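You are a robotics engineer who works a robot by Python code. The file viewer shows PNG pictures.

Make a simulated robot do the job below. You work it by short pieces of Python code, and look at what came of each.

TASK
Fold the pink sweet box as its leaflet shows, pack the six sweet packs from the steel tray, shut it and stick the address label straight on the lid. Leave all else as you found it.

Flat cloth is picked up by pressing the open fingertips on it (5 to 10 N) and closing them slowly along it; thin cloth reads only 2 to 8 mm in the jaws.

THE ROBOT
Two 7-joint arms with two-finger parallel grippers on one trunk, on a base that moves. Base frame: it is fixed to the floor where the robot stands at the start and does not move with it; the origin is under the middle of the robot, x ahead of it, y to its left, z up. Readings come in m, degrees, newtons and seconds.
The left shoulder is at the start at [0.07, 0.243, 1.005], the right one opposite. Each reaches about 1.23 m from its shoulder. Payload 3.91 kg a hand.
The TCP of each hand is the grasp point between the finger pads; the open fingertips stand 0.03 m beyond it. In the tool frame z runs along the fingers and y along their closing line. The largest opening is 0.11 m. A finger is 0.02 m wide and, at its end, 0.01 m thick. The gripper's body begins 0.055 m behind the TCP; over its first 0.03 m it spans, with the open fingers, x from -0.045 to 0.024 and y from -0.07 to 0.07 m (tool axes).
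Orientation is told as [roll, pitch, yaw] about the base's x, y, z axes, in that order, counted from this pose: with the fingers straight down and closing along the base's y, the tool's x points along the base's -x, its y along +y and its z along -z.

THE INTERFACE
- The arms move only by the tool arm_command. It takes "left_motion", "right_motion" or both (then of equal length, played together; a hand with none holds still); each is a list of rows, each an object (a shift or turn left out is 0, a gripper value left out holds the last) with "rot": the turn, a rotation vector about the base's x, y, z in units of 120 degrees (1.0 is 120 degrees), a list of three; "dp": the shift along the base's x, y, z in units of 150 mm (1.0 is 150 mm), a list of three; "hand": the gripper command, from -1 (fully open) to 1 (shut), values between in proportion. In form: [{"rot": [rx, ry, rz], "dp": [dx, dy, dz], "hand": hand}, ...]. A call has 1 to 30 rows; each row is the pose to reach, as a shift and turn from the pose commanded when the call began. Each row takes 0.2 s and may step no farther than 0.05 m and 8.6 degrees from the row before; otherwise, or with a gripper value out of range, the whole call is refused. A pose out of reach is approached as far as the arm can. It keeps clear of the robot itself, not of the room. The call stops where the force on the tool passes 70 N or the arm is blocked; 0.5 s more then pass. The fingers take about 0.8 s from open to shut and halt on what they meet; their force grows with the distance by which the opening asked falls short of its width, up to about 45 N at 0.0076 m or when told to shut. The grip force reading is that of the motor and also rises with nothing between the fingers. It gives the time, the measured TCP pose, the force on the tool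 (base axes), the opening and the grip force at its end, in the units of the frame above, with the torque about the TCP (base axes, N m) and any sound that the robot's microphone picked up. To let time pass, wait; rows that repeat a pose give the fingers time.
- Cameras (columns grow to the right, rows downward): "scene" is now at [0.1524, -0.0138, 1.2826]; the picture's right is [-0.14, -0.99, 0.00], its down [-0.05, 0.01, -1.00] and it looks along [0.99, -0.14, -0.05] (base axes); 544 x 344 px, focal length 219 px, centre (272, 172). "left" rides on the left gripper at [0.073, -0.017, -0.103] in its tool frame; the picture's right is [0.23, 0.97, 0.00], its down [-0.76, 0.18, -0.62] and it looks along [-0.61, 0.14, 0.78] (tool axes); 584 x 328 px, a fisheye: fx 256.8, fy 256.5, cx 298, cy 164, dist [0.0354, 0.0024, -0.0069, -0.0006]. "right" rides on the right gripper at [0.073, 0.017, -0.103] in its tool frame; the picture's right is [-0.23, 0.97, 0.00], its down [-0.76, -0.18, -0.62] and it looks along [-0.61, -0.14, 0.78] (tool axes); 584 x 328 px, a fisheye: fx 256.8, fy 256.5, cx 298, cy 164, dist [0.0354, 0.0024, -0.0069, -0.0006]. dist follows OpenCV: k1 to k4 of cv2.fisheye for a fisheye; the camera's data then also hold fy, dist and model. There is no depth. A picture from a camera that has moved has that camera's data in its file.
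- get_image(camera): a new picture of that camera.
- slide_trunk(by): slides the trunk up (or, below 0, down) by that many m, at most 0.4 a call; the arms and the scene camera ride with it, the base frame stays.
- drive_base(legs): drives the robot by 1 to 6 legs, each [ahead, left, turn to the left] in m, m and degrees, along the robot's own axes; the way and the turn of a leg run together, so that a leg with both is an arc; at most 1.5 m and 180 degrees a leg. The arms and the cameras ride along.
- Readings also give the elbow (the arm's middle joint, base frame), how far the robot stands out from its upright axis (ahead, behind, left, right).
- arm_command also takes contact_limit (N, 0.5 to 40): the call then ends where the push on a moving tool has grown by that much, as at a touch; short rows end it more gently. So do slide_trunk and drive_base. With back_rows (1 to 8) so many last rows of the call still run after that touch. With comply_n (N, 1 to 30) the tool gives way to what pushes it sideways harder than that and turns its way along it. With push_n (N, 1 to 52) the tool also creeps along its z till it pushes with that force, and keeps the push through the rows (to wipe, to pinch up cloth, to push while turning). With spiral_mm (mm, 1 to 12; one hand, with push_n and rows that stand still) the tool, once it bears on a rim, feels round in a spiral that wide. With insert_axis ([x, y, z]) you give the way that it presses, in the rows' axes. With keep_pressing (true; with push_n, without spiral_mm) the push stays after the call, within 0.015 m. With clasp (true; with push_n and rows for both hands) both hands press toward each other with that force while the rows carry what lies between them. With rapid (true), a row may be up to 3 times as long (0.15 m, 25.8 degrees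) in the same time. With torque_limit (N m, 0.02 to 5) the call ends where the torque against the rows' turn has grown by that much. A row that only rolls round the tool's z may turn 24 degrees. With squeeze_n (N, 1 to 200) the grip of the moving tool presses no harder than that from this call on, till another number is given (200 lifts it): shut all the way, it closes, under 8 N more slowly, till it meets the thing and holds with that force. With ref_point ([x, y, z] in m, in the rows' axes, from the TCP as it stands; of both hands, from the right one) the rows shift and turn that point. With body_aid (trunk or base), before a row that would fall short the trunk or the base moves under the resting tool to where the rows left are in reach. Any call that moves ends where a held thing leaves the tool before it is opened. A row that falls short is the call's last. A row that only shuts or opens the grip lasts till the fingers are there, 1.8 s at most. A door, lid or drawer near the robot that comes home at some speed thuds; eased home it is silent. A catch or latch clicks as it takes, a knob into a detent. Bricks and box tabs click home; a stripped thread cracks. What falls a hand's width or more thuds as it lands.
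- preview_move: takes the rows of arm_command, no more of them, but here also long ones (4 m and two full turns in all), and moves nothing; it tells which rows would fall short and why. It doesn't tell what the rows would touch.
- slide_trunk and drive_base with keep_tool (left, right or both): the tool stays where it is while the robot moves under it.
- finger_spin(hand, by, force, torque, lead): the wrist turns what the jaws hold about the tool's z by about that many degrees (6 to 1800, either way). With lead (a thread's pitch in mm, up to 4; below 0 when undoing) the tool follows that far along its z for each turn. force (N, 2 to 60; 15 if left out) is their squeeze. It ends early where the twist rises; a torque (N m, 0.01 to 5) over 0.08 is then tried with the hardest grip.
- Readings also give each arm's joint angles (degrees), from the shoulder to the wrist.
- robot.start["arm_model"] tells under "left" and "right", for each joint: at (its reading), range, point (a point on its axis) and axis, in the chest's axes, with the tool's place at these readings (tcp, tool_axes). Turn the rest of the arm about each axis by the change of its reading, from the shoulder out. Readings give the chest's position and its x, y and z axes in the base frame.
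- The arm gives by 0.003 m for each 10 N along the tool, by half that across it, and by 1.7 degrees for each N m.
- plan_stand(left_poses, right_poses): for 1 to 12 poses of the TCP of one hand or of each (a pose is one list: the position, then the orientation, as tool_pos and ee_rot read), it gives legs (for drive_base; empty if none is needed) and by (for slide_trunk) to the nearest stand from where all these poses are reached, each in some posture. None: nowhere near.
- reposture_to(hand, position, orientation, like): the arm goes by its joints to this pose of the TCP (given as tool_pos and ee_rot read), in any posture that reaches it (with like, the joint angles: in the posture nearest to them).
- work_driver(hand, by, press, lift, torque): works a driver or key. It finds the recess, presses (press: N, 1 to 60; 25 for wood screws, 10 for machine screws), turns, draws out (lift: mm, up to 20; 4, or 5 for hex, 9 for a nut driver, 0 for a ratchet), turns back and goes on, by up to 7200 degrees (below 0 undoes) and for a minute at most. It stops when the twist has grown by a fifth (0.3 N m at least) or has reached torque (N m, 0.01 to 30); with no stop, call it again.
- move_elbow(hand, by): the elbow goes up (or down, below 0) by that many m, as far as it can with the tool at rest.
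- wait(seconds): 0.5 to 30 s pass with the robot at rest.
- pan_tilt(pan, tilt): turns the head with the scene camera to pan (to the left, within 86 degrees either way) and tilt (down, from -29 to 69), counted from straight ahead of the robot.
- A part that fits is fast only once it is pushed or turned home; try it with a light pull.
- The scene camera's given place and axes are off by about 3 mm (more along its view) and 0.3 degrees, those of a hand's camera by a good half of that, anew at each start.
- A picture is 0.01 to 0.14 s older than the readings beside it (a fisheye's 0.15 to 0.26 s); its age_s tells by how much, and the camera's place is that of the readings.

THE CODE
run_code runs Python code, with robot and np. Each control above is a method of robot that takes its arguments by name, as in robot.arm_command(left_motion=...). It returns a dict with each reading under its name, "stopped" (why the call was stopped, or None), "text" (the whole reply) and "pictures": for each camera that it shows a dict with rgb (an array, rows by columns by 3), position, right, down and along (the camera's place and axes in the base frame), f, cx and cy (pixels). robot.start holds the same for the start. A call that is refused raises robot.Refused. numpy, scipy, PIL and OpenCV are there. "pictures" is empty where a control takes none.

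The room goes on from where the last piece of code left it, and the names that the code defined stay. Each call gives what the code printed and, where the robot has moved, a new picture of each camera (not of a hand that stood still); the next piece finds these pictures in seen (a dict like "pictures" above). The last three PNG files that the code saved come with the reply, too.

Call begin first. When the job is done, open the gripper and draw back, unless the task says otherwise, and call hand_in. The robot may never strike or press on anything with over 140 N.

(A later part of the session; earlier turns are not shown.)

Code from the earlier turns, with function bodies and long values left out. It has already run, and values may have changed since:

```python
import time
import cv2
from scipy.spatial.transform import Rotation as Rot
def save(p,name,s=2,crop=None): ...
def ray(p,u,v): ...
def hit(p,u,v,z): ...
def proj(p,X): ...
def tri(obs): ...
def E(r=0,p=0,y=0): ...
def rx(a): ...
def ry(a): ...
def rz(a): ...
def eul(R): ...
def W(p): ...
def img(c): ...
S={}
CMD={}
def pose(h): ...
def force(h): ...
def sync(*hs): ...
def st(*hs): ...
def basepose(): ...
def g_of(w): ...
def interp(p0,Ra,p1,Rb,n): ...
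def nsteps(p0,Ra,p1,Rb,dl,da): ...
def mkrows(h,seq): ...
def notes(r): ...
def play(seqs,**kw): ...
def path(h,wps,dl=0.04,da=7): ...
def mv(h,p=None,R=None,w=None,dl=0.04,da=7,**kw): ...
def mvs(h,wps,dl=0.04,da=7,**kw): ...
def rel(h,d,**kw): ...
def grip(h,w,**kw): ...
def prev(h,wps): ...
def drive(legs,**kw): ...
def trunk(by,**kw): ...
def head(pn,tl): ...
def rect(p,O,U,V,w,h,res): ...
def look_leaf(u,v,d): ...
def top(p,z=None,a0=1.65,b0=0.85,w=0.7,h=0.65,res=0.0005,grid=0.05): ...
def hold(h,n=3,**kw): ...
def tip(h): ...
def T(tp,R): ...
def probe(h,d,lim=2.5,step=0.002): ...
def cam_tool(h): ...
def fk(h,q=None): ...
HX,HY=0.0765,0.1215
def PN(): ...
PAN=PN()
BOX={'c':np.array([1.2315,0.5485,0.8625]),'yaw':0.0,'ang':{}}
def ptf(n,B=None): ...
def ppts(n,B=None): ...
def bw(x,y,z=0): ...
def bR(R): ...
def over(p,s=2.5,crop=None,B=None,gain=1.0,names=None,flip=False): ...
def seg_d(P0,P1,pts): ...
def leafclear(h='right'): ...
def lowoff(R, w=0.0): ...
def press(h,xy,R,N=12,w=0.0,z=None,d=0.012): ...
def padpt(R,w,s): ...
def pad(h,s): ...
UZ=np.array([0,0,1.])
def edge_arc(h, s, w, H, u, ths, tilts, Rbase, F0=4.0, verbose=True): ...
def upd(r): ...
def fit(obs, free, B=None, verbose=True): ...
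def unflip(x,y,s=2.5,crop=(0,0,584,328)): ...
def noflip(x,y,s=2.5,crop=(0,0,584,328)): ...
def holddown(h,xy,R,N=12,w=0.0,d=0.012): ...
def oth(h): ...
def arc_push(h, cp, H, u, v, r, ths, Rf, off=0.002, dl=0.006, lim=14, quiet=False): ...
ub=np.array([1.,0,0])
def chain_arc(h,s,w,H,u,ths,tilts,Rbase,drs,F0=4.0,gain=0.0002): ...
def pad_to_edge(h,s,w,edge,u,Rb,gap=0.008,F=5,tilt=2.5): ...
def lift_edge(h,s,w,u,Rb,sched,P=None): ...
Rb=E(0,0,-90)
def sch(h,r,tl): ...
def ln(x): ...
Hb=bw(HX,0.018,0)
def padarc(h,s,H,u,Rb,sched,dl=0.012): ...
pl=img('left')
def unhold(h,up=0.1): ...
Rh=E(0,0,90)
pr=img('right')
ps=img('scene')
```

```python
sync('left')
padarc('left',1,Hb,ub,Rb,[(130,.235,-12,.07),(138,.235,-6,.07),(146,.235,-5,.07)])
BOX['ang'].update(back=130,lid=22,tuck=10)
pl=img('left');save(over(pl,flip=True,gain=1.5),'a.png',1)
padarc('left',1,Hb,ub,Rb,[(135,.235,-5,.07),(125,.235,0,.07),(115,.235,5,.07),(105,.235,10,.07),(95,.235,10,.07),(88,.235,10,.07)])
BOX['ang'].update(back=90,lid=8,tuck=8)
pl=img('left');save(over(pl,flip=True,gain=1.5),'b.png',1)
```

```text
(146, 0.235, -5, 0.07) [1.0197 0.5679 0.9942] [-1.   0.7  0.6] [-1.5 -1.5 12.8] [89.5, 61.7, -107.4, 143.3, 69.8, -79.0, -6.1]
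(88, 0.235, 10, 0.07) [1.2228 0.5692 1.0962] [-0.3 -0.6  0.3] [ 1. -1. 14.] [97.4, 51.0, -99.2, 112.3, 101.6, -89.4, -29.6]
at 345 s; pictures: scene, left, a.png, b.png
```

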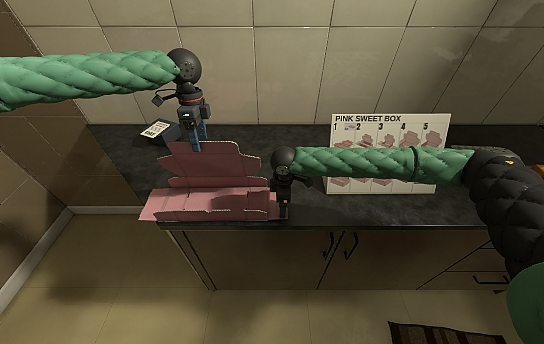

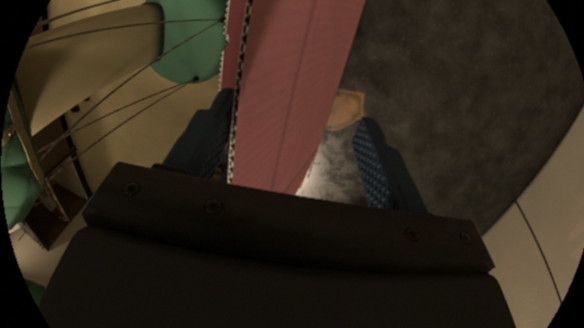

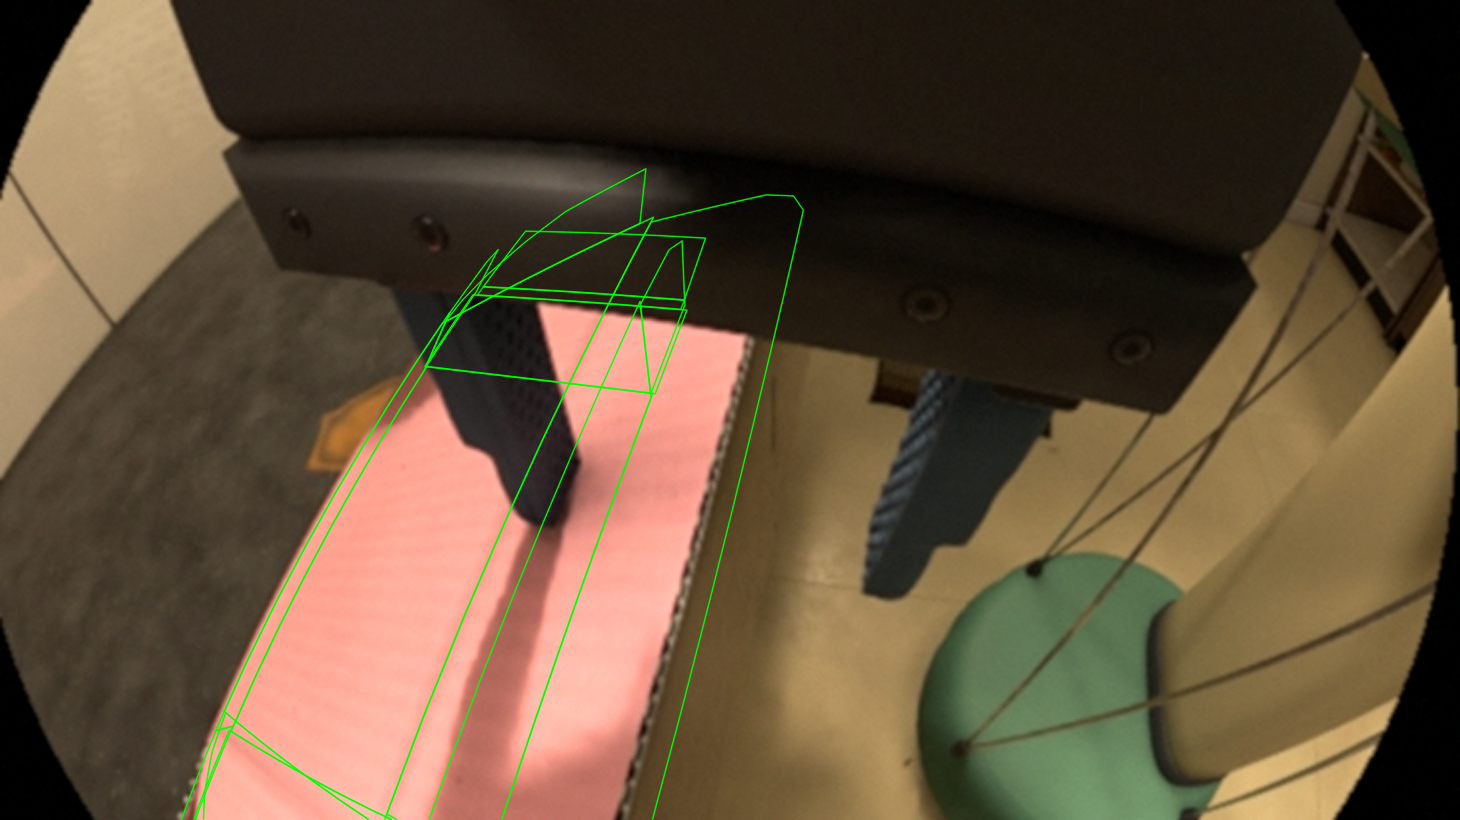

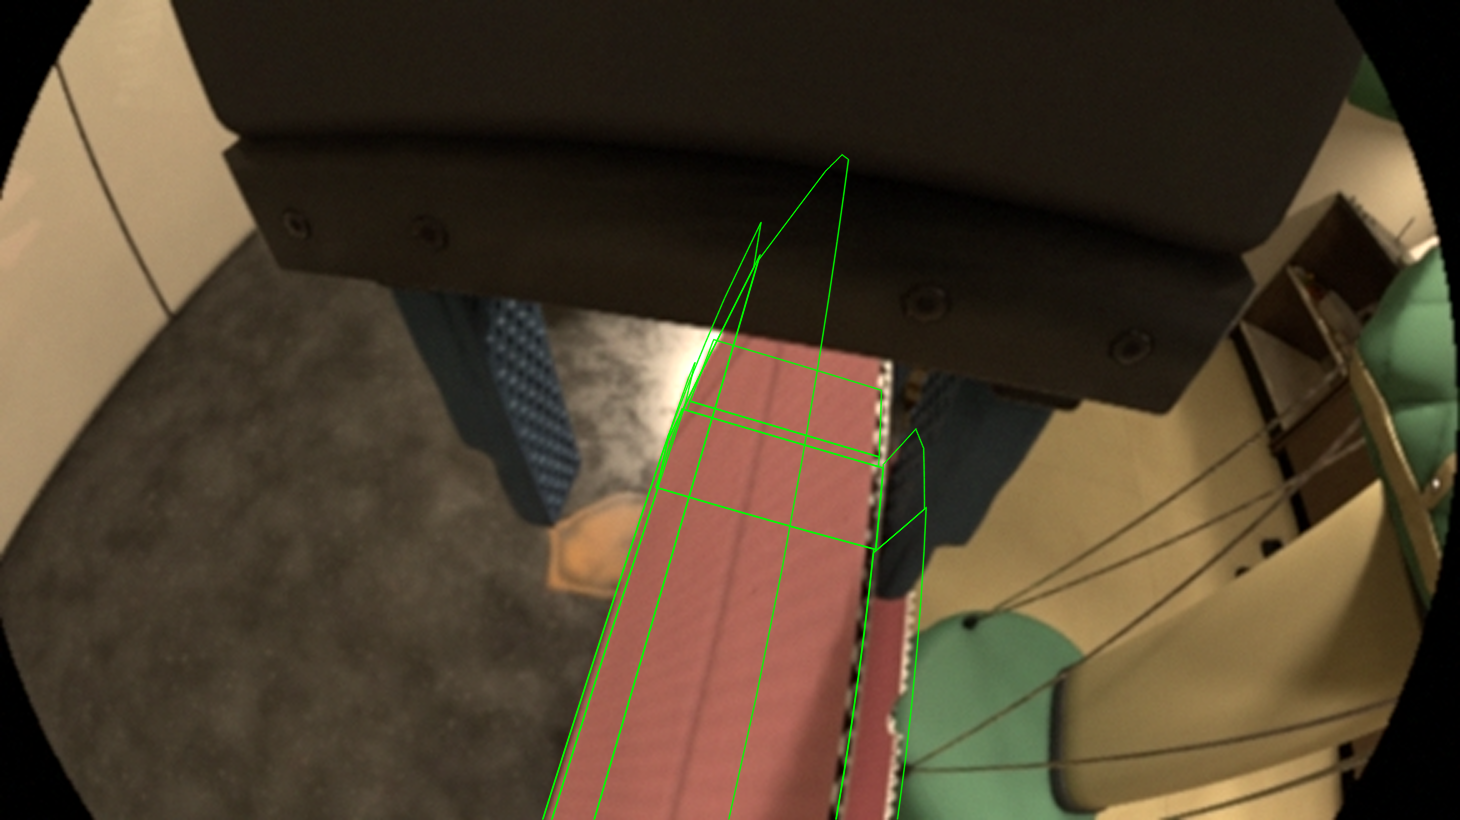

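```python
rel('left',(-0.035,0,0.0),dl=0.008); rel('left',(0,0,0.07),dl=0.02)
Rv=rx(-35)@E(0,0,-90)   # fingers lean toward -b
print(Rv[:,2])
mvs('left',[((1.17,0.80,1.2),E(0,0,-90),0.11),((1.15,0.90,1.08),Rv)])
time.sleep(.3)
BOX['c'][:2]=[1.141,0.555]
pl=img('left');save(over(pl,flip=True,gain=1.3),'a.png',1)
st()
```

```text
[ 0.     -0.5736 -0.8192]
left p [1.1523 0.8983 1.0814] rpy [ -0.1 -35.1 -90.4] F [-0.4 -0.3 -0.7] w 0.1103 g 0.0 q [86.8, 84.1, -96.2, 102.1, 122.6, -72.0, -80.7]
right p [1.1357 0.3085 0.8925] rpy [ 0.  -0.1 90. ] F [-0.4 -0.8 15.5] w 0.0999 g 0.0 q [69.4, 34.7, -93.8, 112.6, 67.9, -82.3, -10.1]
at 350 s; pictures: scene, left, a.png
```

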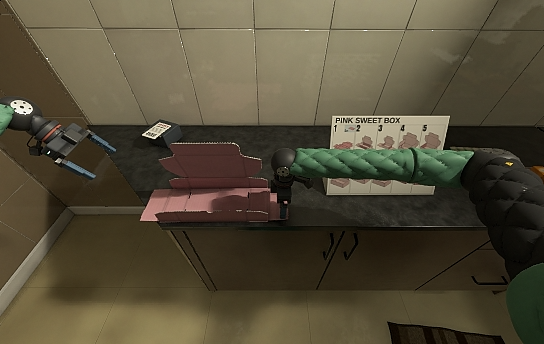

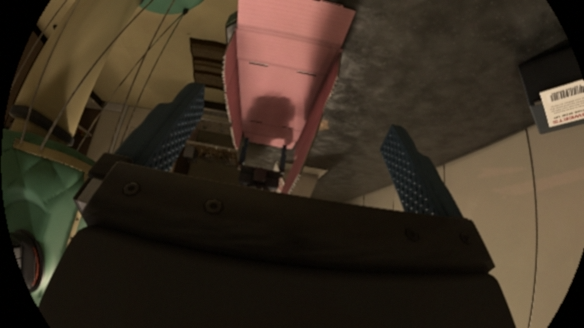

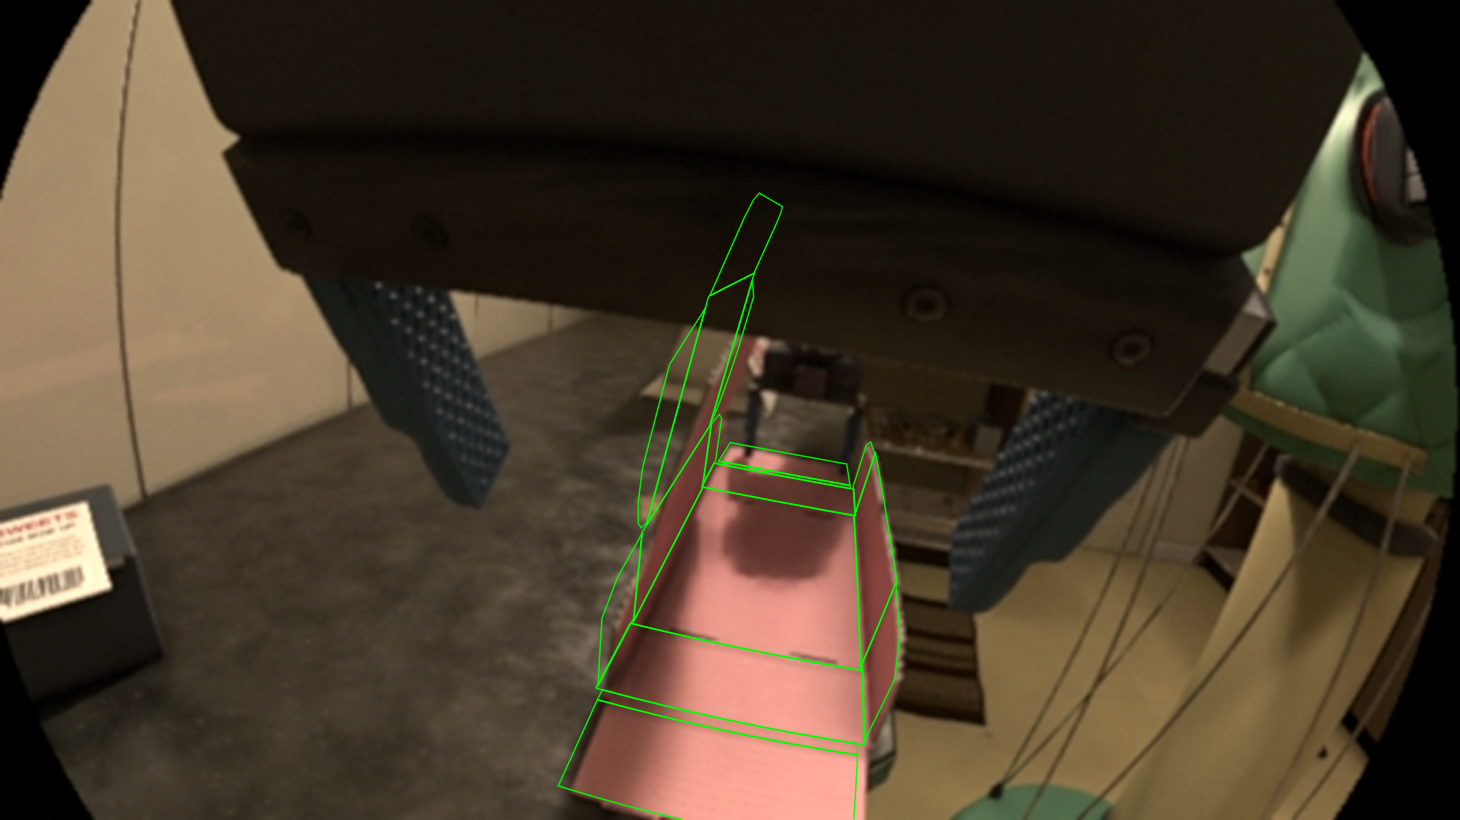

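```python
Rv=rx(-55)@E(0,0,-90)
mv('left',(1.15,0.92,1.03),Rv); time.sleep(.3)
pl2=img('left');save(over(pl2,flip=True,gain=1.4,s=5,crop=(170,0,420,200)),'a.png',1)
save(over(pl,flip=True,gain=1.4,s=5,crop=(170,0,420,200)),'b.png',1)
st('left')
```

```text
left p [1.1496 0.9182 1.0319] rpy [  0.5 -55.4 -90.6] F [-0.4  0.1  0.8] w 0.1103 g 0.0 q [78.3, 83.5, -97.0, 93.6, 145.9, -70.6, -100.4]
at 351 s; pictures: scene, left, a.png, b.png
```

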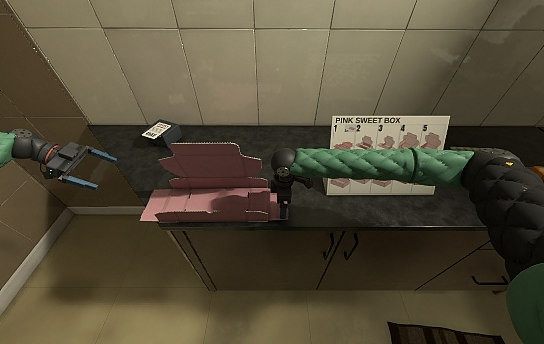

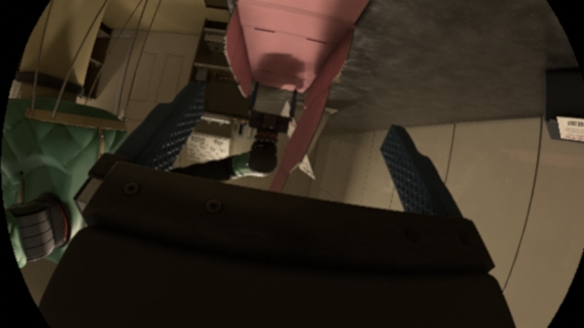

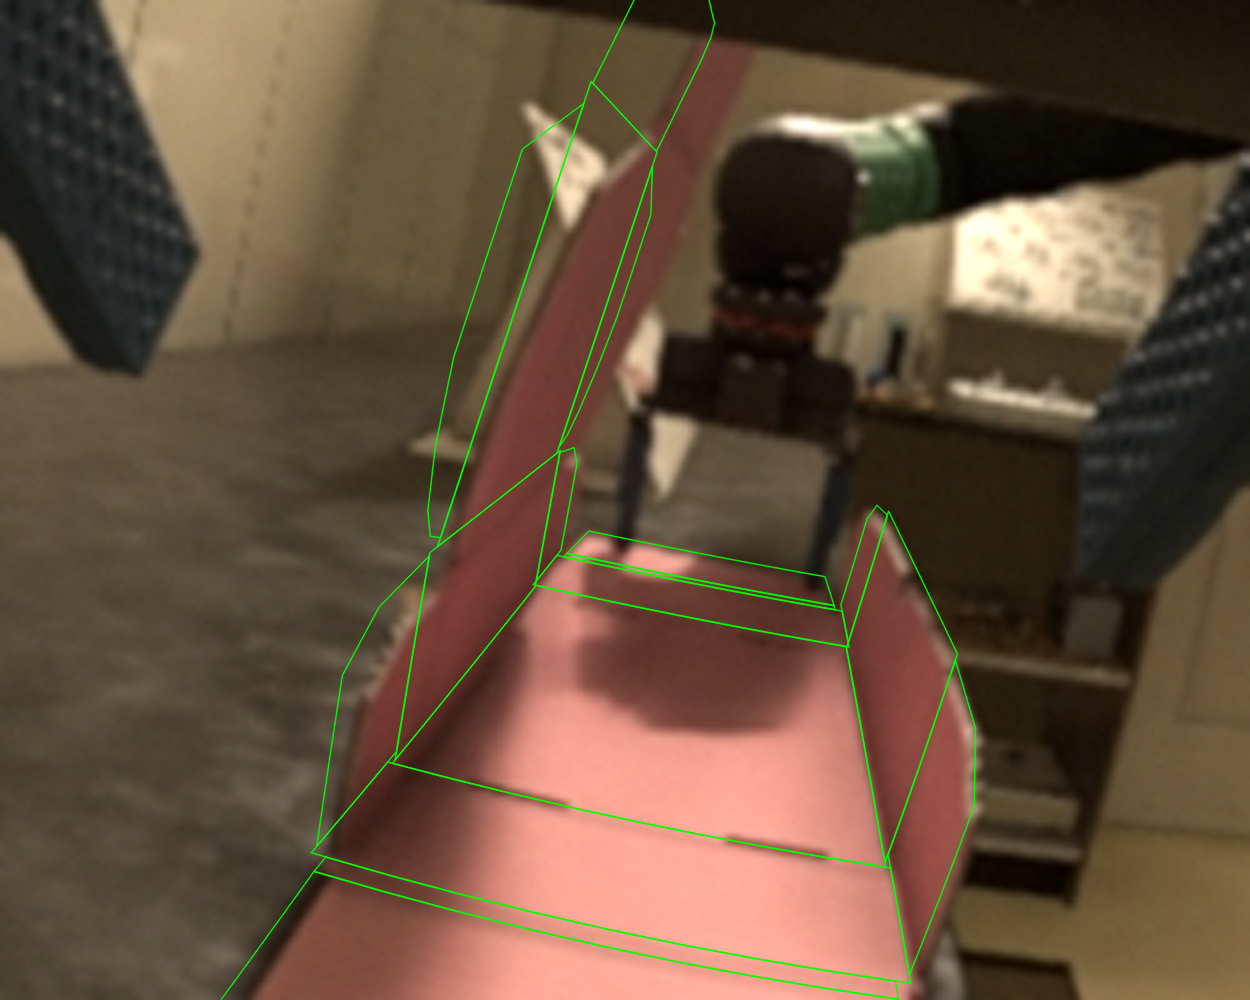

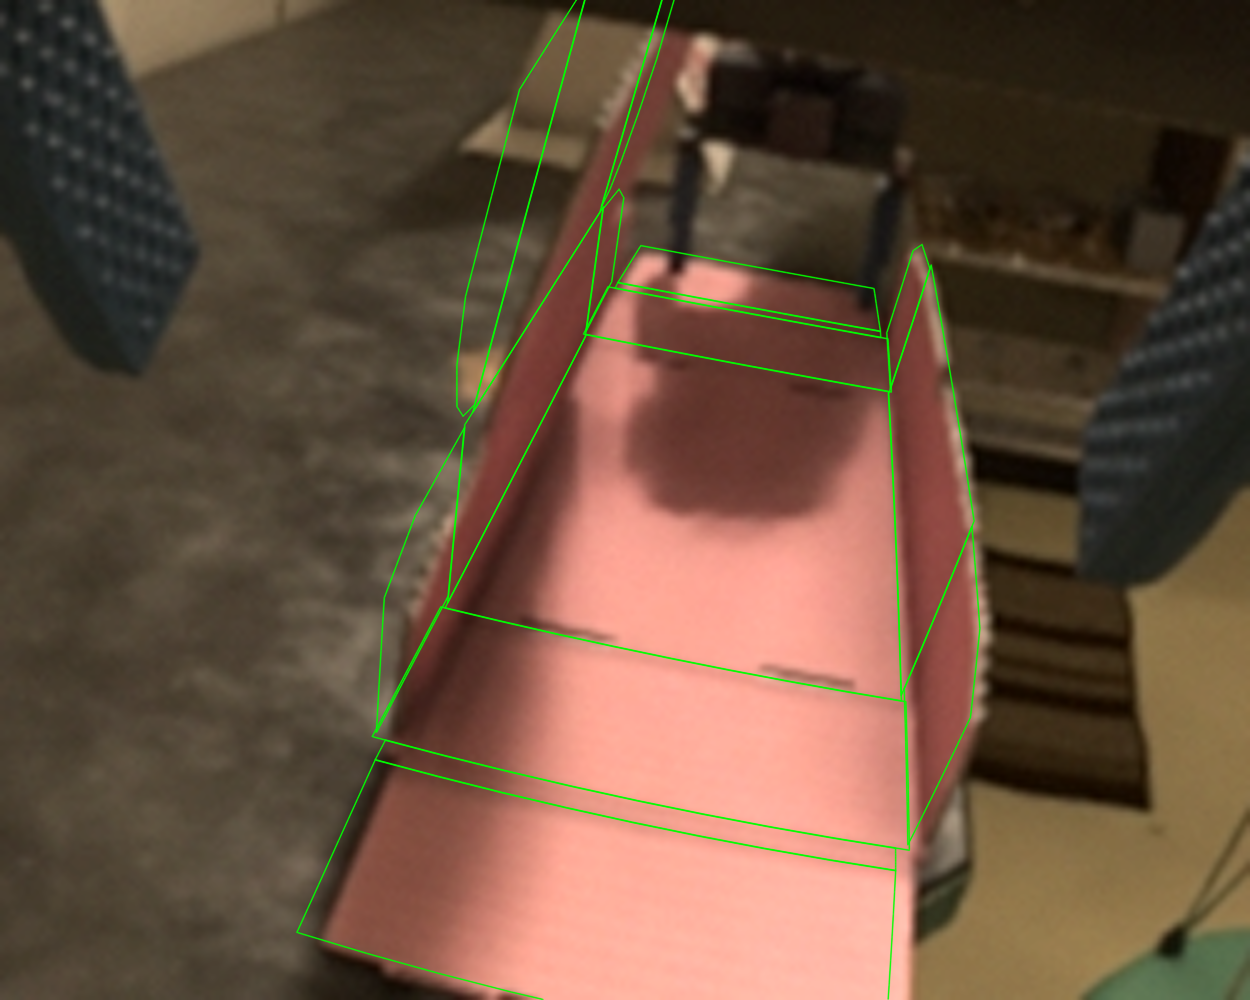

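```python
import copy, itertools
from scipy.optimize import least_squares, minimize
def handboxes(h,w):
    sy=-1 if h=='left' else 1
    B=[('body',(-.045,-.072,-.108),(.024,.072,-.055)),('wrist',(-.045,-.045,-.15),(.045,.045,-.108)),('cam',(.06,sy*.02-.024,-.145),(.11,sy*.02+.024,-.095))]
    for s in (1,-1):
        a,b=sorted([s*w/2,s*(w/2+.010)]); B.append(('tip%+d'%s,(-.01,a,.002),(.01,b,.03)))
        a,b=sorted([s*w/2,s*(w/2+.014)]); B.append(('fing%+d'%s,(-.0105,a,-.055),(.0105,b,.002)))
    return B
def psample(n,B=None,d=0.004):
    poly=np.array(PAN[n][3]); lo=poly.min(0); hi=poly.max(0)
    xs=np.linspace(lo[0],hi[0],max(2,int((hi[0]-lo[0])/d)+1)); ys=np.linspace(lo[1],hi[1],max(2,int((hi[1]-lo[1])/d)+1))
    c=(poly*1e4).astype(np.float32)
    pts=[(x,y,0) for x in xs for y in ys if cv2.pointPolygonTest(c,(x*1e4,y*1e4),True)>-2]
    for i in range(len(poly)):
        A,Bq=poly[i],poly[(i+1)%len(poly)]; m=max(2,int(np.linalg.norm(Bq-A)/d))
        pts+=[(*(A+(Bq-A)*k/m),0) for k in range(m)]
    return np.array(pts)
PS={n:psample(n) for n in PAN}
def clear(h,p,R,w,B=None,skip=(),top=3):
    out=[]
    for n in PAN:
        Rp,t=ptf(n,B); X=((PS[n]@Rp.T+t)-p)@R
        for nm,lo,hi in handboxes(h,w):
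            if any((nm.startswith(a) and (b=='*' or n.startswith(b))) for a,b in skip): continue
            q=np.maximum(np.array(lo)-X,X-np.array(hi))
            d=np.linalg.norm(np.maximum(q,0),axis=1)+np.minimum(q.max(1),0)
            out.append((d.min(),nm,n))
        out.append((np.linalg.norm(X-[0,0,-.19],axis=1).min()-.058,'ball',n))
    for nm,lo,hi in handboxes(h,w):
        C=np.array(list(itertools.product(*zip(lo,hi))))@R.T+p
        on=(C[:,0]>1.035)&(C[:,1]<0.735+C[:,0]-1.04+0.01)
        if on.any() and not any(nm.startswith(a) and b=='table' for a,b in skip): out.append((C[on,2].min()-0.8605,nm,'table'))
    out.sort(key=lambda x:x[0])
    return [(round(d*1000),a,b) for d,a,b in out[:top]]
def hand_pts(h,p,R,w):
    P=[]
    for nm,lo,hi in handboxes(h,w):
        g=[np.linspace(a,b,max(2,int((b-a)/0.012)+1)) for a,b in zip(lo,hi)]
        P+=list(itertools.product(*g))
    P+=[tuple(np.array([0,0,-.19])+.058*v/np.linalg.norm(v)) for v in np.array([v for v in itertools.product((-1,-.5,0,.5,1),repeat=3) if max(map(abs,v))==1])]
    return np.array(P)@R.T+p
from scipy.spatial import cKDTree
def hh(pl_,Rl,wl,pr_,Rr,wr):
    return round(cKDTree(hand_pts('left',pl_,Rl,wl)).query(hand_pts('right',pr_,Rr,wr))[0].min()*1000)
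_img=img
def img(c):
    p=_img(c); p['cam']=c; p['hands']={h:(*pose(h),S[h+'_width'],fk(h)[0]) for h in ('left','right')}; return p
def occl(p):
    H,Wd=p['rgb'].shape[:2]; m=np.zeros((H,Wd),np.uint8)
    for h,(t,R,w,J) in p['hands'].items():
        for nm,lo,hi in handboxes(h,w):
            if h==p['cam'] and nm in('cam','wrist'): continue
            g=[np.linspace(a,b,5) for a,b in zip(lo,hi)]
            X=np.array(list(itertools.product(*g)))@R.T+t
            X=X[((X-p['position'])@p['along'])>0.005]
            if len(X)>2: cv2.fillConvexPoly(m,cv2.convexHull(np.clip(proj(p,X),-2000,2000).astype(np.int32)),1)
        if h!=p['cam']:
            for A,Bq in ((J[3],J[5]),(J[2],J[3])):
                for k in np.linspace(0,1,25):
                    X=A+(Bq-A)*k; d=(X-p['position'])
                    if d@p['along']>0.08:
                        q=proj(p,X)[0]; cv2.circle(m,(int(q[0]),int(q[1])),int(p['f']*0.062/np.linalg.norm(d)*(np.linalg.norm(d)/(d@p['along']) if p['cam']=='scene' else 1.1)),1,-1)
    if p['cam']!='scene':
        yy,xx=np.mgrid[:H,:Wd]; m[np.hypot(xx-292,yy-164)>283]=1
    return cv2.dilate(m,np.ones((7,7),np.uint8))>0
def pinkmask(p):
    a=cv2.GaussianBlur(p['rgb'].astype(np.float32),(0,0),0.6); r,g,b=a[...,0],a[...,1],a[...,2]
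    return (r>1.22*g+3)&(b>0.80*g)&(r>40)
def render(p,B,s=3):
    H,Wd=p['rgb'].shape[:2]; m=np.zeros((H*s,Wd*s),np.uint8)
    for n in PAN:
        P=ppts(n,B); Q=np.roll(P,-1,0); k=np.arange(6)[None,:,None]/6
        pts=(P[:,None]+(Q-P)[:,None]*k).reshape(-1,3)
        for dz in (0,):
            q=np.clip(((proj(p,pts)+.5)*s-.5)*16,-1e5,1e5).astype(np.int32)
            cv2.fillPoly(m,[q],255,cv2.LINE_8,4)
    return cv2.resize(m,(Wd,H),interpolation=cv2.INTER_AREA).astype(np.float32)/255
def setp(B,free,x):
    for n,v in zip(free,x):
        if n=='a': B['c'][0]=v/1000
        elif n=='b': B['c'][1]=v/1000
        elif n=='z': B['c'][2]=v/1000
        elif n=='yaw': B['yaw']=v
        else: B['ang'][n]=v
def getp(B,free): return np.array([B['c'][0]*1000 if n=='a' else B['c'][1]*1000 if n=='b' else B['c'][2]*1000 if n=='z' else B['yaw'] if n=='yaw' else B['ang'].get(n,0) for n in free],float)
def afit(ps,free,B=None,iters=(6,3,1.5,0.8)):
    B=copy.deepcopy(B or BOX); data=[]
    for p in ps:
        mk=pinkmask(p); ok=~occl(p)
        near=cv2.dilate((render(p,B,1)>0).astype(np.uint8),np.ones((41,41),np.uint8))>0
        data.append((p,mk.astype(np.float32),(ok&near).astype(np.float32)))
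    x=getp(B,free)
    for sg in iters:
        def res(x):
            setp(B,free,x)
            return np.concatenate([cv2.GaussianBlur((render(p,B,2)-mk)*ok,(0,0),sg)[::2,::2].ravel() for p,mk,ok in data])
        for it in range(3):
            r0=res(x); J=np.stack([(res(x+np.eye(len(x))[i]*1.0)-res(x-np.eye(len(x))[i]*1.0))/2 for i in range(len(x))],1)
            A=J.T@J; dx=-np.linalg.solve(A+np.eye(len(x))*0.02,J.T@r0); x=x+np.clip(dx,-6,6)
    setp(B,free,x)
    print({n:round(float(v),1) for n,v in zip(free,x)},'sens',np.round(np.sqrt(np.diag(A)),1))
    return B
pl2=img('left'); pl['cam']='left'
t0=time.time()
BOX['ang'].update(back=97,lid=8,tuck=8)
B=afit([pl2],['a','b','yaw','front','back','lid']); print(time.time()-t0)
im=over(pl2,flip=True,gain=1.4,s=4,crop=(170,0,420,200),B=B)
mk=(pinkmask(pl2)*200+occl(pl2)*50).astype(np.uint8)[0:200,170:420][::-1,::-1]
save(np.hstack([im,cv2.resize(np.dstack([mk]*3),None,fx=4,fy=4,interpolation=0)]),'a.png',0.7)
```

```text
{'a': 1139.5, 'b': 552.2, 'yaw': 1.1, 'front': 90.4, 'back': 93.4, 'lid': 11.5} sens [3.5 0.9 7.9 1.5 4.7 3. ]
2.0150318145751953
at 351 s; pictures: a.png
```

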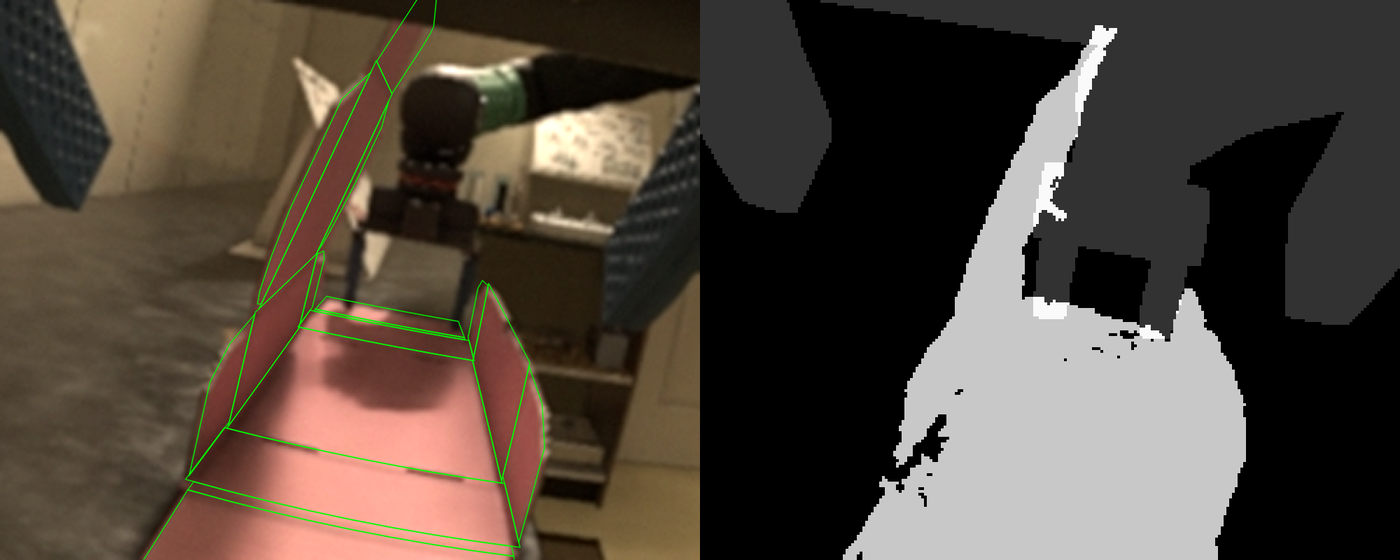

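```python
BOX['c'][:2]=[1.141,0.554]; BOX['yaw']=0.7; BOX['ang']={'front':89,'back':94,'lid':11,'tuck':10}
def Rside(s,dip,az,roll=0):
    # s=+1 left hand from the left; fingers point inward, dip below level; az>0: hand swung toward the robot; camera outward/below
    return bR(rz(s*az)@rx(-s*(90-dip))@E(0,0,-90*s)@rz(roll))
TIPC=np.array([(x,y,.0295) for x in(-.0095,.0095) for y in(-.009,.009)])
def face_pose(n,xy,R,B,gap=0.001):
    # TCP so that the shut fingertips touch the outer face of panel n, tip centre over flat point xy
    Rp,t=ptf(n,B); nn=Rp[:,2]; X=Rp@np.array([*xy,0])+t
    c=TIPC@R.T; k=c[np.argmax(c@nn)]; cen=R@np.array([0,0,.0295])
    return X-cen-nn*((k-cen)@nn+gap)
def withang(**k):
    B=copy.deepcopy(BOX); B['ang'].update(k); return B
def ear_pose(n,th,R,r=0.052,z=0.03):
    s=1 if n[-1]=='L' else -1; sx=-1 if n[3]=='F' else 1
    B=withang(**{n:th}); return face_pose(n,(sx*(HX+z),s*(.1185+r)),R,B),B
for th in (0,30,60,90,110,132):
    res=[]
    for dip in (30,40,50,60):
        for az in (-20,0,20,40,60):
            R=Rside(1,dip,az); p,B=ear_pose('earBL',th,R)
            c=clear('left',p,R,0,B,skip=[('tip','earBL')],top=3)
            c=[k for k in c if not(k[1].startswith('fing') and k[2]=='earBL' and k[0]>1)] or c
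            res.append((c[0][0],dip,az,c[0][1:]))
    res.sort(reverse=True); print(th,[(a,b,c) for a,b,c,d in res[:10]])
```

```text
0 [(24, 50, -20), (23, 40, -20), (15, 60, -20), (-1, 60, 0), (-1, 30, 0), (-1, 30, -20), (-2, 50, 0), (-2, 40, 60), (-2, 40, 0), (-2, 30, 60)]
30 [(22, 50, -20), (21, 50, 0), (21, 40, 0), (21, 40, -20), (7, 60, -20), (6, 60, 0), (1, 50, 20), (1, 40, 20), (1, 30, 20), (0, 60, 20)]
60 [(19, 40, 20), (19, 40, 0), (18, 30, 20), (16, 50, 40), (16, 50, 20), (16, 40, -20), (9, 50, 0), (8, 60, 40), (5, 40, 40), (1, 60, 20)]
90 [(15, 60, 60), (10, 50, 40), (7, 40, 20), (6, 50, 60), (0, 60, 40), (0, 50, 20), (0, 40, 0), (-2, 40, 40), (-3, 30, 20), (-5, 40, 60)]
110 [(8, 60, 60), (6, 50, 60), (2, 50, 40), (-2, 40, 20), (-3, 40, 40), (-5, 40, 60), (-5, 30, 20), (-6, 30, 0), (-6, 30, -20), (-10, 40, 0)]
132 [(9, 50, 60), (-2, 60, 60), (-3, 40, 60), (-5, 40, 40), (-5, 30, 20), (-8, 50, 40), (-9, 30, 0), (-10, 30, 40), (-13, 40, 20), (-13, 30, -20)]
at 351 s; pictures: none, as the robot has not moved
```

```python
for th in (45,60,75,90,110,132):
    res=[]
    for dip in (45,55,65,75):
        for az in (0,20,40,60,80,100):
            R=Rside(1,dip,az); p,B=ear_pose('earBL',th,R,r=0.055,z=0.035)
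            c=clear('left',p,R,0,B,skip=[('tip','earBL')],top=3)
            c=[k for k in c if not(k[1].startswith('fing') and k[2]=='earBL' and k[0]>1)] or c
            res.append((c[0][0],dip,az,c[0][1:]))
    res.sort(reverse=True); print(th,[(a,b,c) for a,b,c,d in res[:12]])
```

```text
45 [(25, 45, 20), (25, 45, 0), (21, 45, 40), (19, 55, 60), (16, 55, 40), (12, 55, 20), (9, 55, 0), (6, 45, 100), (4, 65, 60), (1, 55, 80), (1, 45, 60), (0, 65, 80)]
60 [(26, 55, 80), (24, 55, 60), (24, 45, 20), (16, 55, 40), (16, 45, 0), (15, 65, 80), (12, 45, 40), (10, 45, 60), (8, 65, 60), (8, 55, 20), (1, 65, 40), (1, 55, 100)]
75 [(25, 55, 100), (25, 55, 80), (21, 65, 80), (18, 55, 60), (16, 45, 20), (13, 55, 40), (13, 45, 80), (10, 65, 60), (10, 45, 40), (4, 45, 60), (4, 45, 0), (1, 65, 100)]
90 [(25, 55, 100), (24, 55, 80), (23, 65, 80), (19, 65, 100), (17, 55, 60), (16, 45, 100), (9, 45, 80), (8, 65, 60), (8, 45, 40), (7, 55, 40), (6, 45, 20), (4, 45, 60)]
110 [(25, 55, 100), (23, 55, 80), (22, 65, 80), (19, 65, 100), (15, 55, 60), (13, 45, 100), (8, 45, 80), (7, 45, 40), (4, 45, 60), (0, 65, 60), (-3, 75, 80), (-6, 55, 40)]
132 [(25, 55, 100), (25, 55, 80), (16, 45, 100), (14, 65, 100), (14, 65, 80), (14, 45, 80), (5, 45, 60), (4, 55, 60), (-4, 45, 40), (-6, 65, 60), (-11, 55, 40), (-12, 75, 100)]
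at 351 s; pictures: none, as the robot has not moved
```

```python
def ear_path(n,ths,tab,r=0.055,z=0.035):
    s=1 if n[-1]=='L' else -1; h='left' if s==1 else 'right'; tab=np.array(tab,float); out=[]
    for th in ths:
        R=Rside(s,np.interp(th,tab[:,0],tab[:,1]),np.interp(th,tab[:,0],tab[:,2]))
        p,B=ear_pose(n,th,R,r,z)
        B['ang'][n]=max(th,0)
        out.append((th,p,R,clear(h,p,R,0,B,skip=[('tip',n)],top=2)))
    return h,out
def run_path(h,P,every=2,dl=0.008,lim=12):
    for i in range(0,len(P),every):
        seg=P[i:i+every]; res=mvs(h,[(q[1],q[2]) for q in seg],dl=dl,da=5); hold(h,2)
        print(seg[-1][0],'err',np.round((pose(h)[0]-seg[-1][1])*1000,1),'F',np.round(force(h),1),np.round(force(oth(h)),1))
        if res['stopped'] or np.linalg.norm(force(h))>lim: print('ABORT'); return False
    return True
TB=[(-15,50,-20),(0,50,-15),(15,50,-5),(30,48,12),(45,50,40),(60,55,62),(75,55,75),(90,55,80),(140,55,80)]
h,PE=ear_path('earBL',[-15,0,15,30,45,60,75,90,105,120,130],TB)
for q in PE: print(q[0],q[3])
hold('right',6,push_n=22,keep_pressing=True,insert_axis=[0,0,-1])
sync('left')
p0,Ra=PE[0][1:3]
mv('left',p0-Ra[:,2]*0.09,Ra,w=0.0); hold('left',2); sync('left')
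mv('left',p0,Ra,dl=0.015)
ok=run_path('left',PE[1:])
BOX['ang']['earBL']=130
pl=img('left'); save(over(pl,flip=True,gain=1.4,s=2),'a.png',1)
```

```text
-15 [(17, 'fing-1', 'earBL'), (30, 'fing+1', 'earBL')]
0 [(6, 'fing-1', 'earBL'), (17, 'fing+1', 'earBL')]
15 [(8, 'fing-1', 'earBL'), (18, 'fing+1', 'earBL')]
30 [(7, 'fing-1', 'earBL'), (17, 'fing+1', 'earBL')]
45 [(4, 'fing-1', 'earBL'), (13, 'fing+1', 'earBL')]
60 [(4, 'fing-1', 'earBL'), (11, 'fing+1', 'earBL')]
75 [(4, 'fing-1', 'earBL'), (11, 'fing+1', 'earBL')]
90 [(5, 'fing-1', 'earBL'), (14, 'fing+1', 'earBL')]
105 [(8, 'fing-1', 'earBL'), (16, 'fing+1', 'earBL')]
120 [(11, 'fing-1', 'earBL'), (17, 'fing+1', 'earBL')]
130 [(12, 'fing-1', 'earBL'), (18, 'fing+1', 'earBL')]
15 err [-1.7  0.6  1.1] F [ 1.3 -0.1 -0.2] [-3.4 -3.1 22.9]
45 err [-1.   3.4  4. ] F [ 4.1 12.3 10.2] [-2.9 -2.5 21.1]
ABORT
at 362 s; pictures: scene, left, a.png
```

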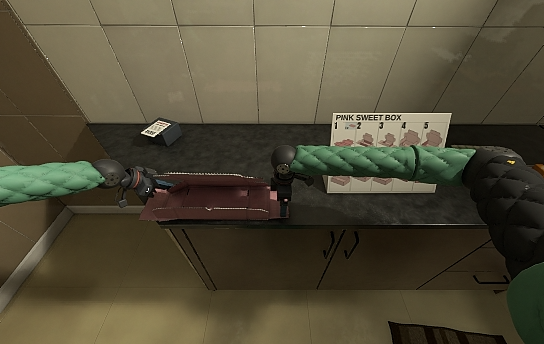

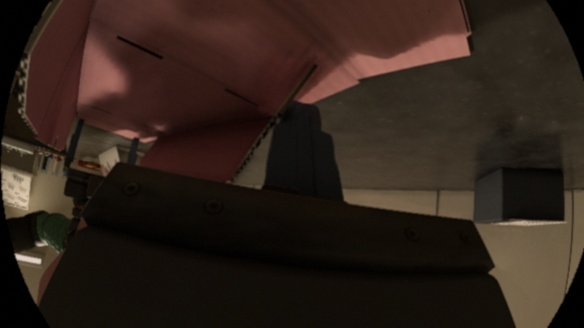

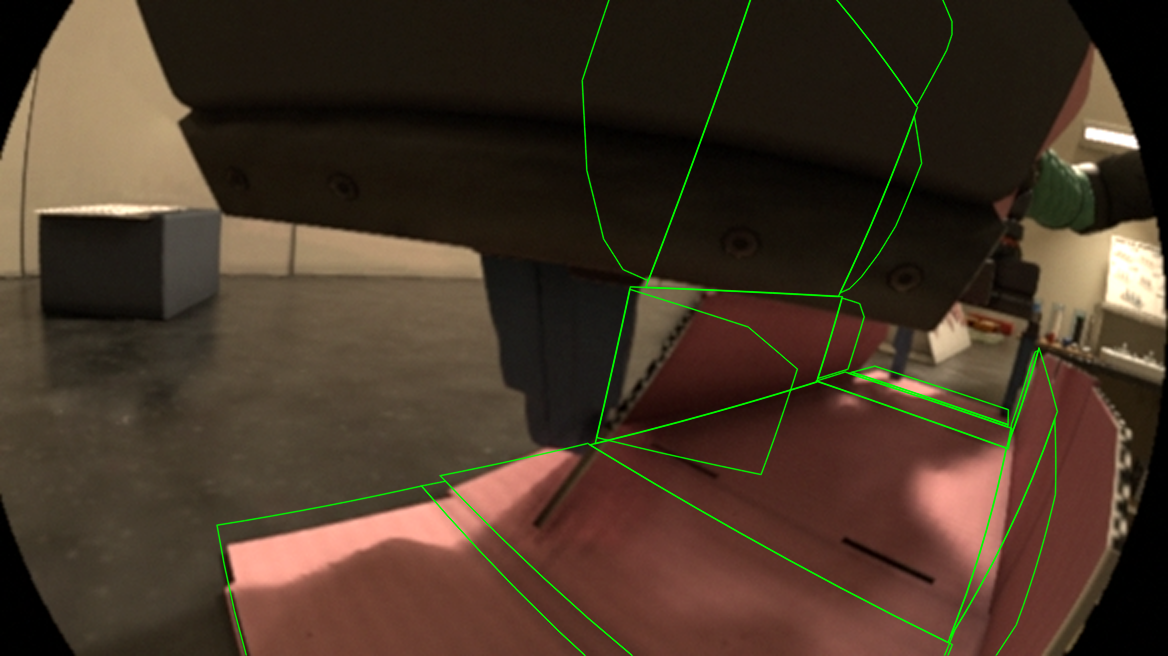

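```python
ok=run_path('left',[PE[3],PE[2],PE[1],PE[0]],every=2,lim=30)
mv('left',p0-Ra[:,2]*0.10,Ra)
Rv=rx(-50)@E(0,0,-90)
mv('left',(1.15,0.91,1.03),Rv,w=0.11); time.sleep(.3)
pl2=img('left'); BOX['ang']['earBL']=10
B=afit([pl2],['a','yaw','front','back','lid','earBL'])
save(over(pl2,flip=True,gain=1.4,s=4,crop=(170,0,420,200),B=B),'a.png',1)
```

```text
15 err [-1.8 -1.  -1.9] F [-0.   0.2 -0.9] [-3.3 -4.  19.8]
-15 err [-0.6  0.8  0.2] F [0.3 0.1 0.1] [-3.2 -6.4 20.9]
{'a': 1136.5, 'yaw': 1.7, 'front': 87.2, 'back': 98.3, 'lid': 9.2, 'earBL': 12.4} sens [3.5 7.7 1.5 3.7 2.2 0. ]
at 370 s; pictures: scene, left, a.png
```

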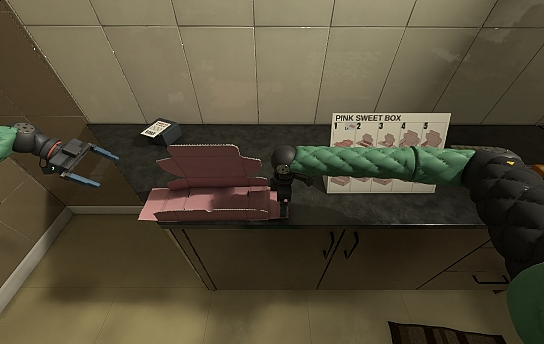

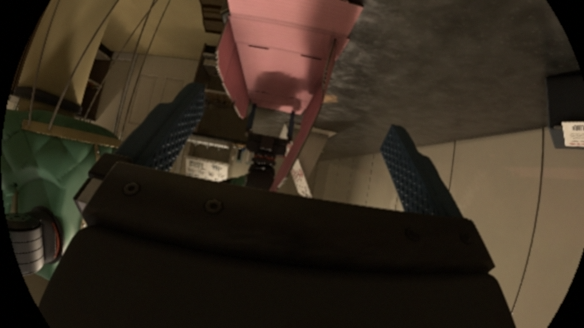

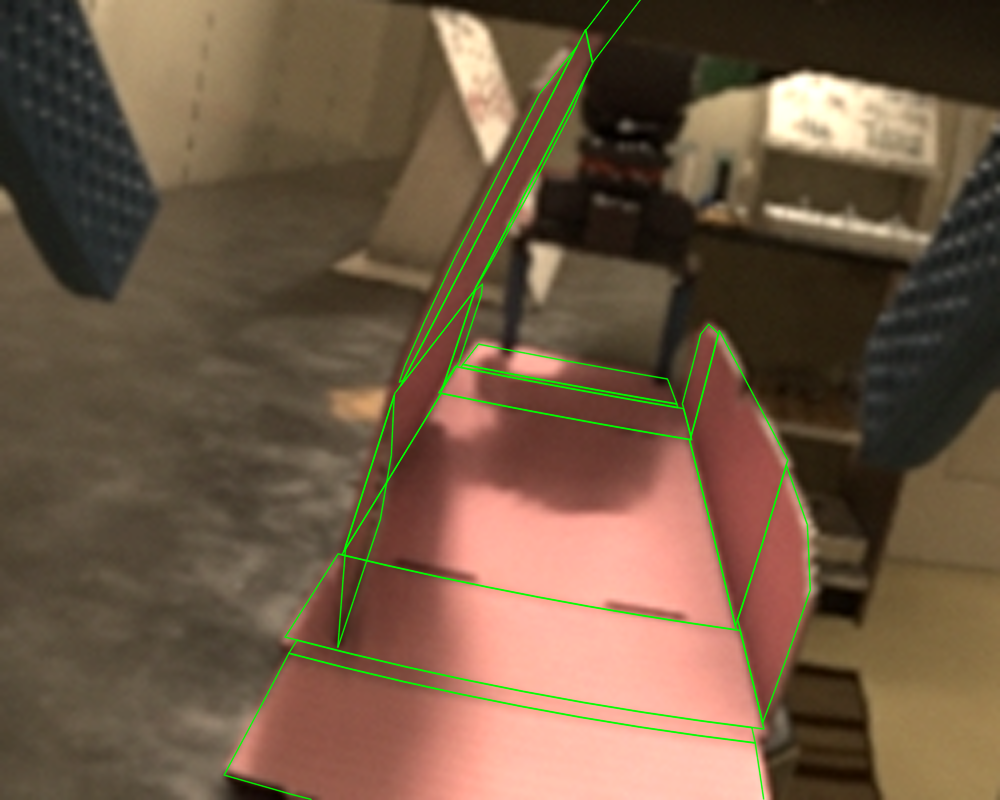

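```python
BOX['c'][:2]=[1.139,0.554]; BOX['yaw']=1.2; BOX['ang'].update(front=87,back=98,lid=10,earBL=10)
unhold('right',0.14)
Rh=bR(E(0,-27,0)); wH=0.08; hp=(0.031,-0.055)
tp=bw(*hp,0.018)
for d in (0.16,0.1,0.05,0): print(clear('right',T(tp-Rh[:,2]*d,Rh),Rh,wH))
mvs('right',[((0.98,0.33,1.10),E(0,-20,45),wH),(T(tp-Rh[:,2]*0.17,Rh),Rh)])
mv('right',T(tp-Rh[:,2]*0.01,Rh),Rh,dl=0.02)
holddown('right',bw(*hp),Rh,N=10,w=wH)
pr=img('right'); save(over(pr,flip=True,gain=1.4,s=2),'a.png',1)
```

```text
[(32, 'body', 'tuck'), (65, 'tip-1', 'lid'), (65, 'tip+1', 'lid')]
[(32, 'wrist', 'tuck'), (32, 'body', 'tuck'), (34, 'body', 'lid')]
[(25, 'ball', 'tuck'), (26, 'body', 'dustR'), (26, 'body', 'lid')]
[(14, 'tip+1', 'base'), (14, 'tip-1', 'base'), (15, 'tip+1', 'table')]
STOPPED stopped in row 7 (right hand): the force on the tool changed by as much as was asked; the commanded pose now lies on the row's line, as far along as the tool got
held [1.1709 0.5014 0.8669] low 0.8623 [ 0.  -0.1 10.2]
at 384 s; pictures: scene, right, a.png
```

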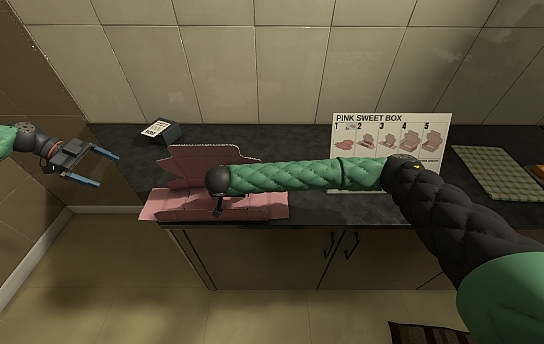

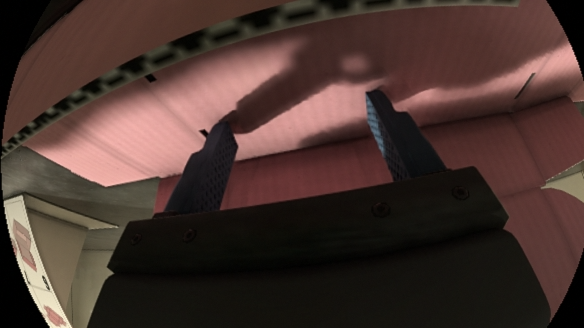

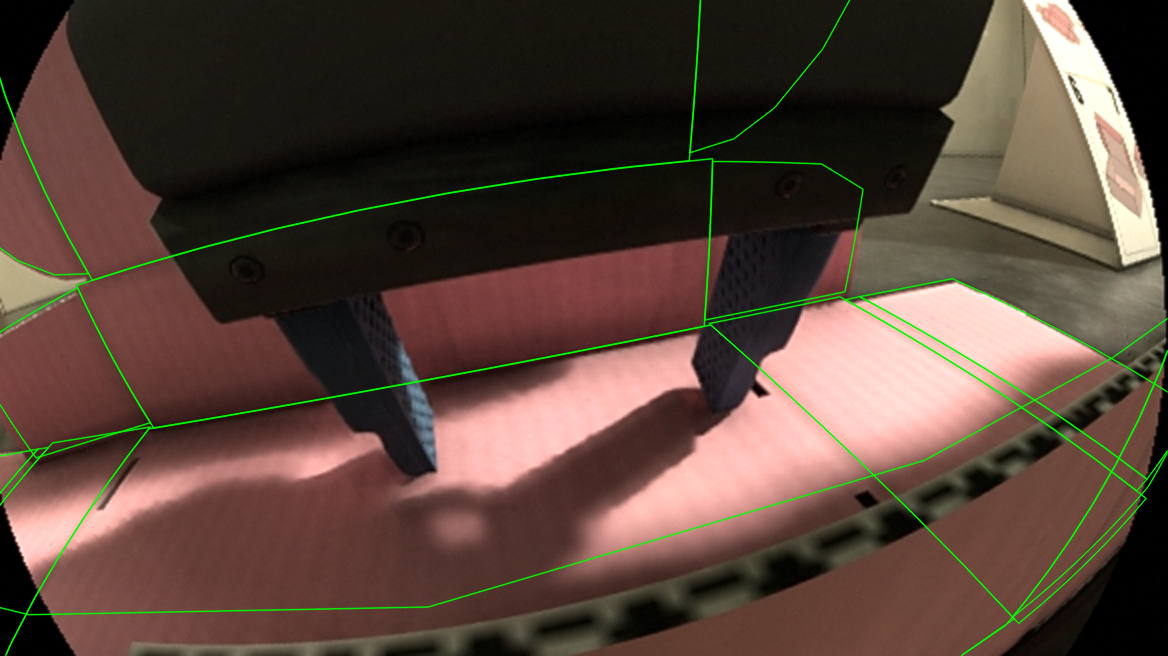

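```python
def roll_hold(h,Rnew,cp,N=12):
    p,R=CMD[h]; c=p+R@np.array(cp)
    n=nsteps(p,R,p,Rnew,1,2.0)
    seq=[(c-Rk@np.array(cp),Rk) for _,Rk in interp(p,R,p,Rnew,n)]
    play({h:seq+[seq[-1]]*3},push_n=N,keep_pressing=True,insert_axis=[0,0,-1])
    print('rolled',tip(h),np.round(eul(pose(h)[1]),1),np.round(force(h),1))
roll_hold('right',bR(E(0,-1,0)),(0.01,0,0.03),N=14)
pl2=img('left'); BOX['ang'].update(back=86,lid=3)
B=afit([pl2],['a','yaw','front','back','lid'])
save(over(pl2,flip=True,gain=1.4,s=4,crop=(170,0,420,200),B=B),'a.png',0.8)
```

```text
rolled [1.1719 0.5014 0.8625] [ 0.1 -0.4  1.2] [-3.9 -1.  15.9]
{'a': 1136.2, 'yaw': 1.3, 'front': 90.6, 'back': 85.4, 'lid': 7.6} sens [3.6 8.1 1.6 4.1 2.4]
at 388 s; pictures: scene, right, a.png
```

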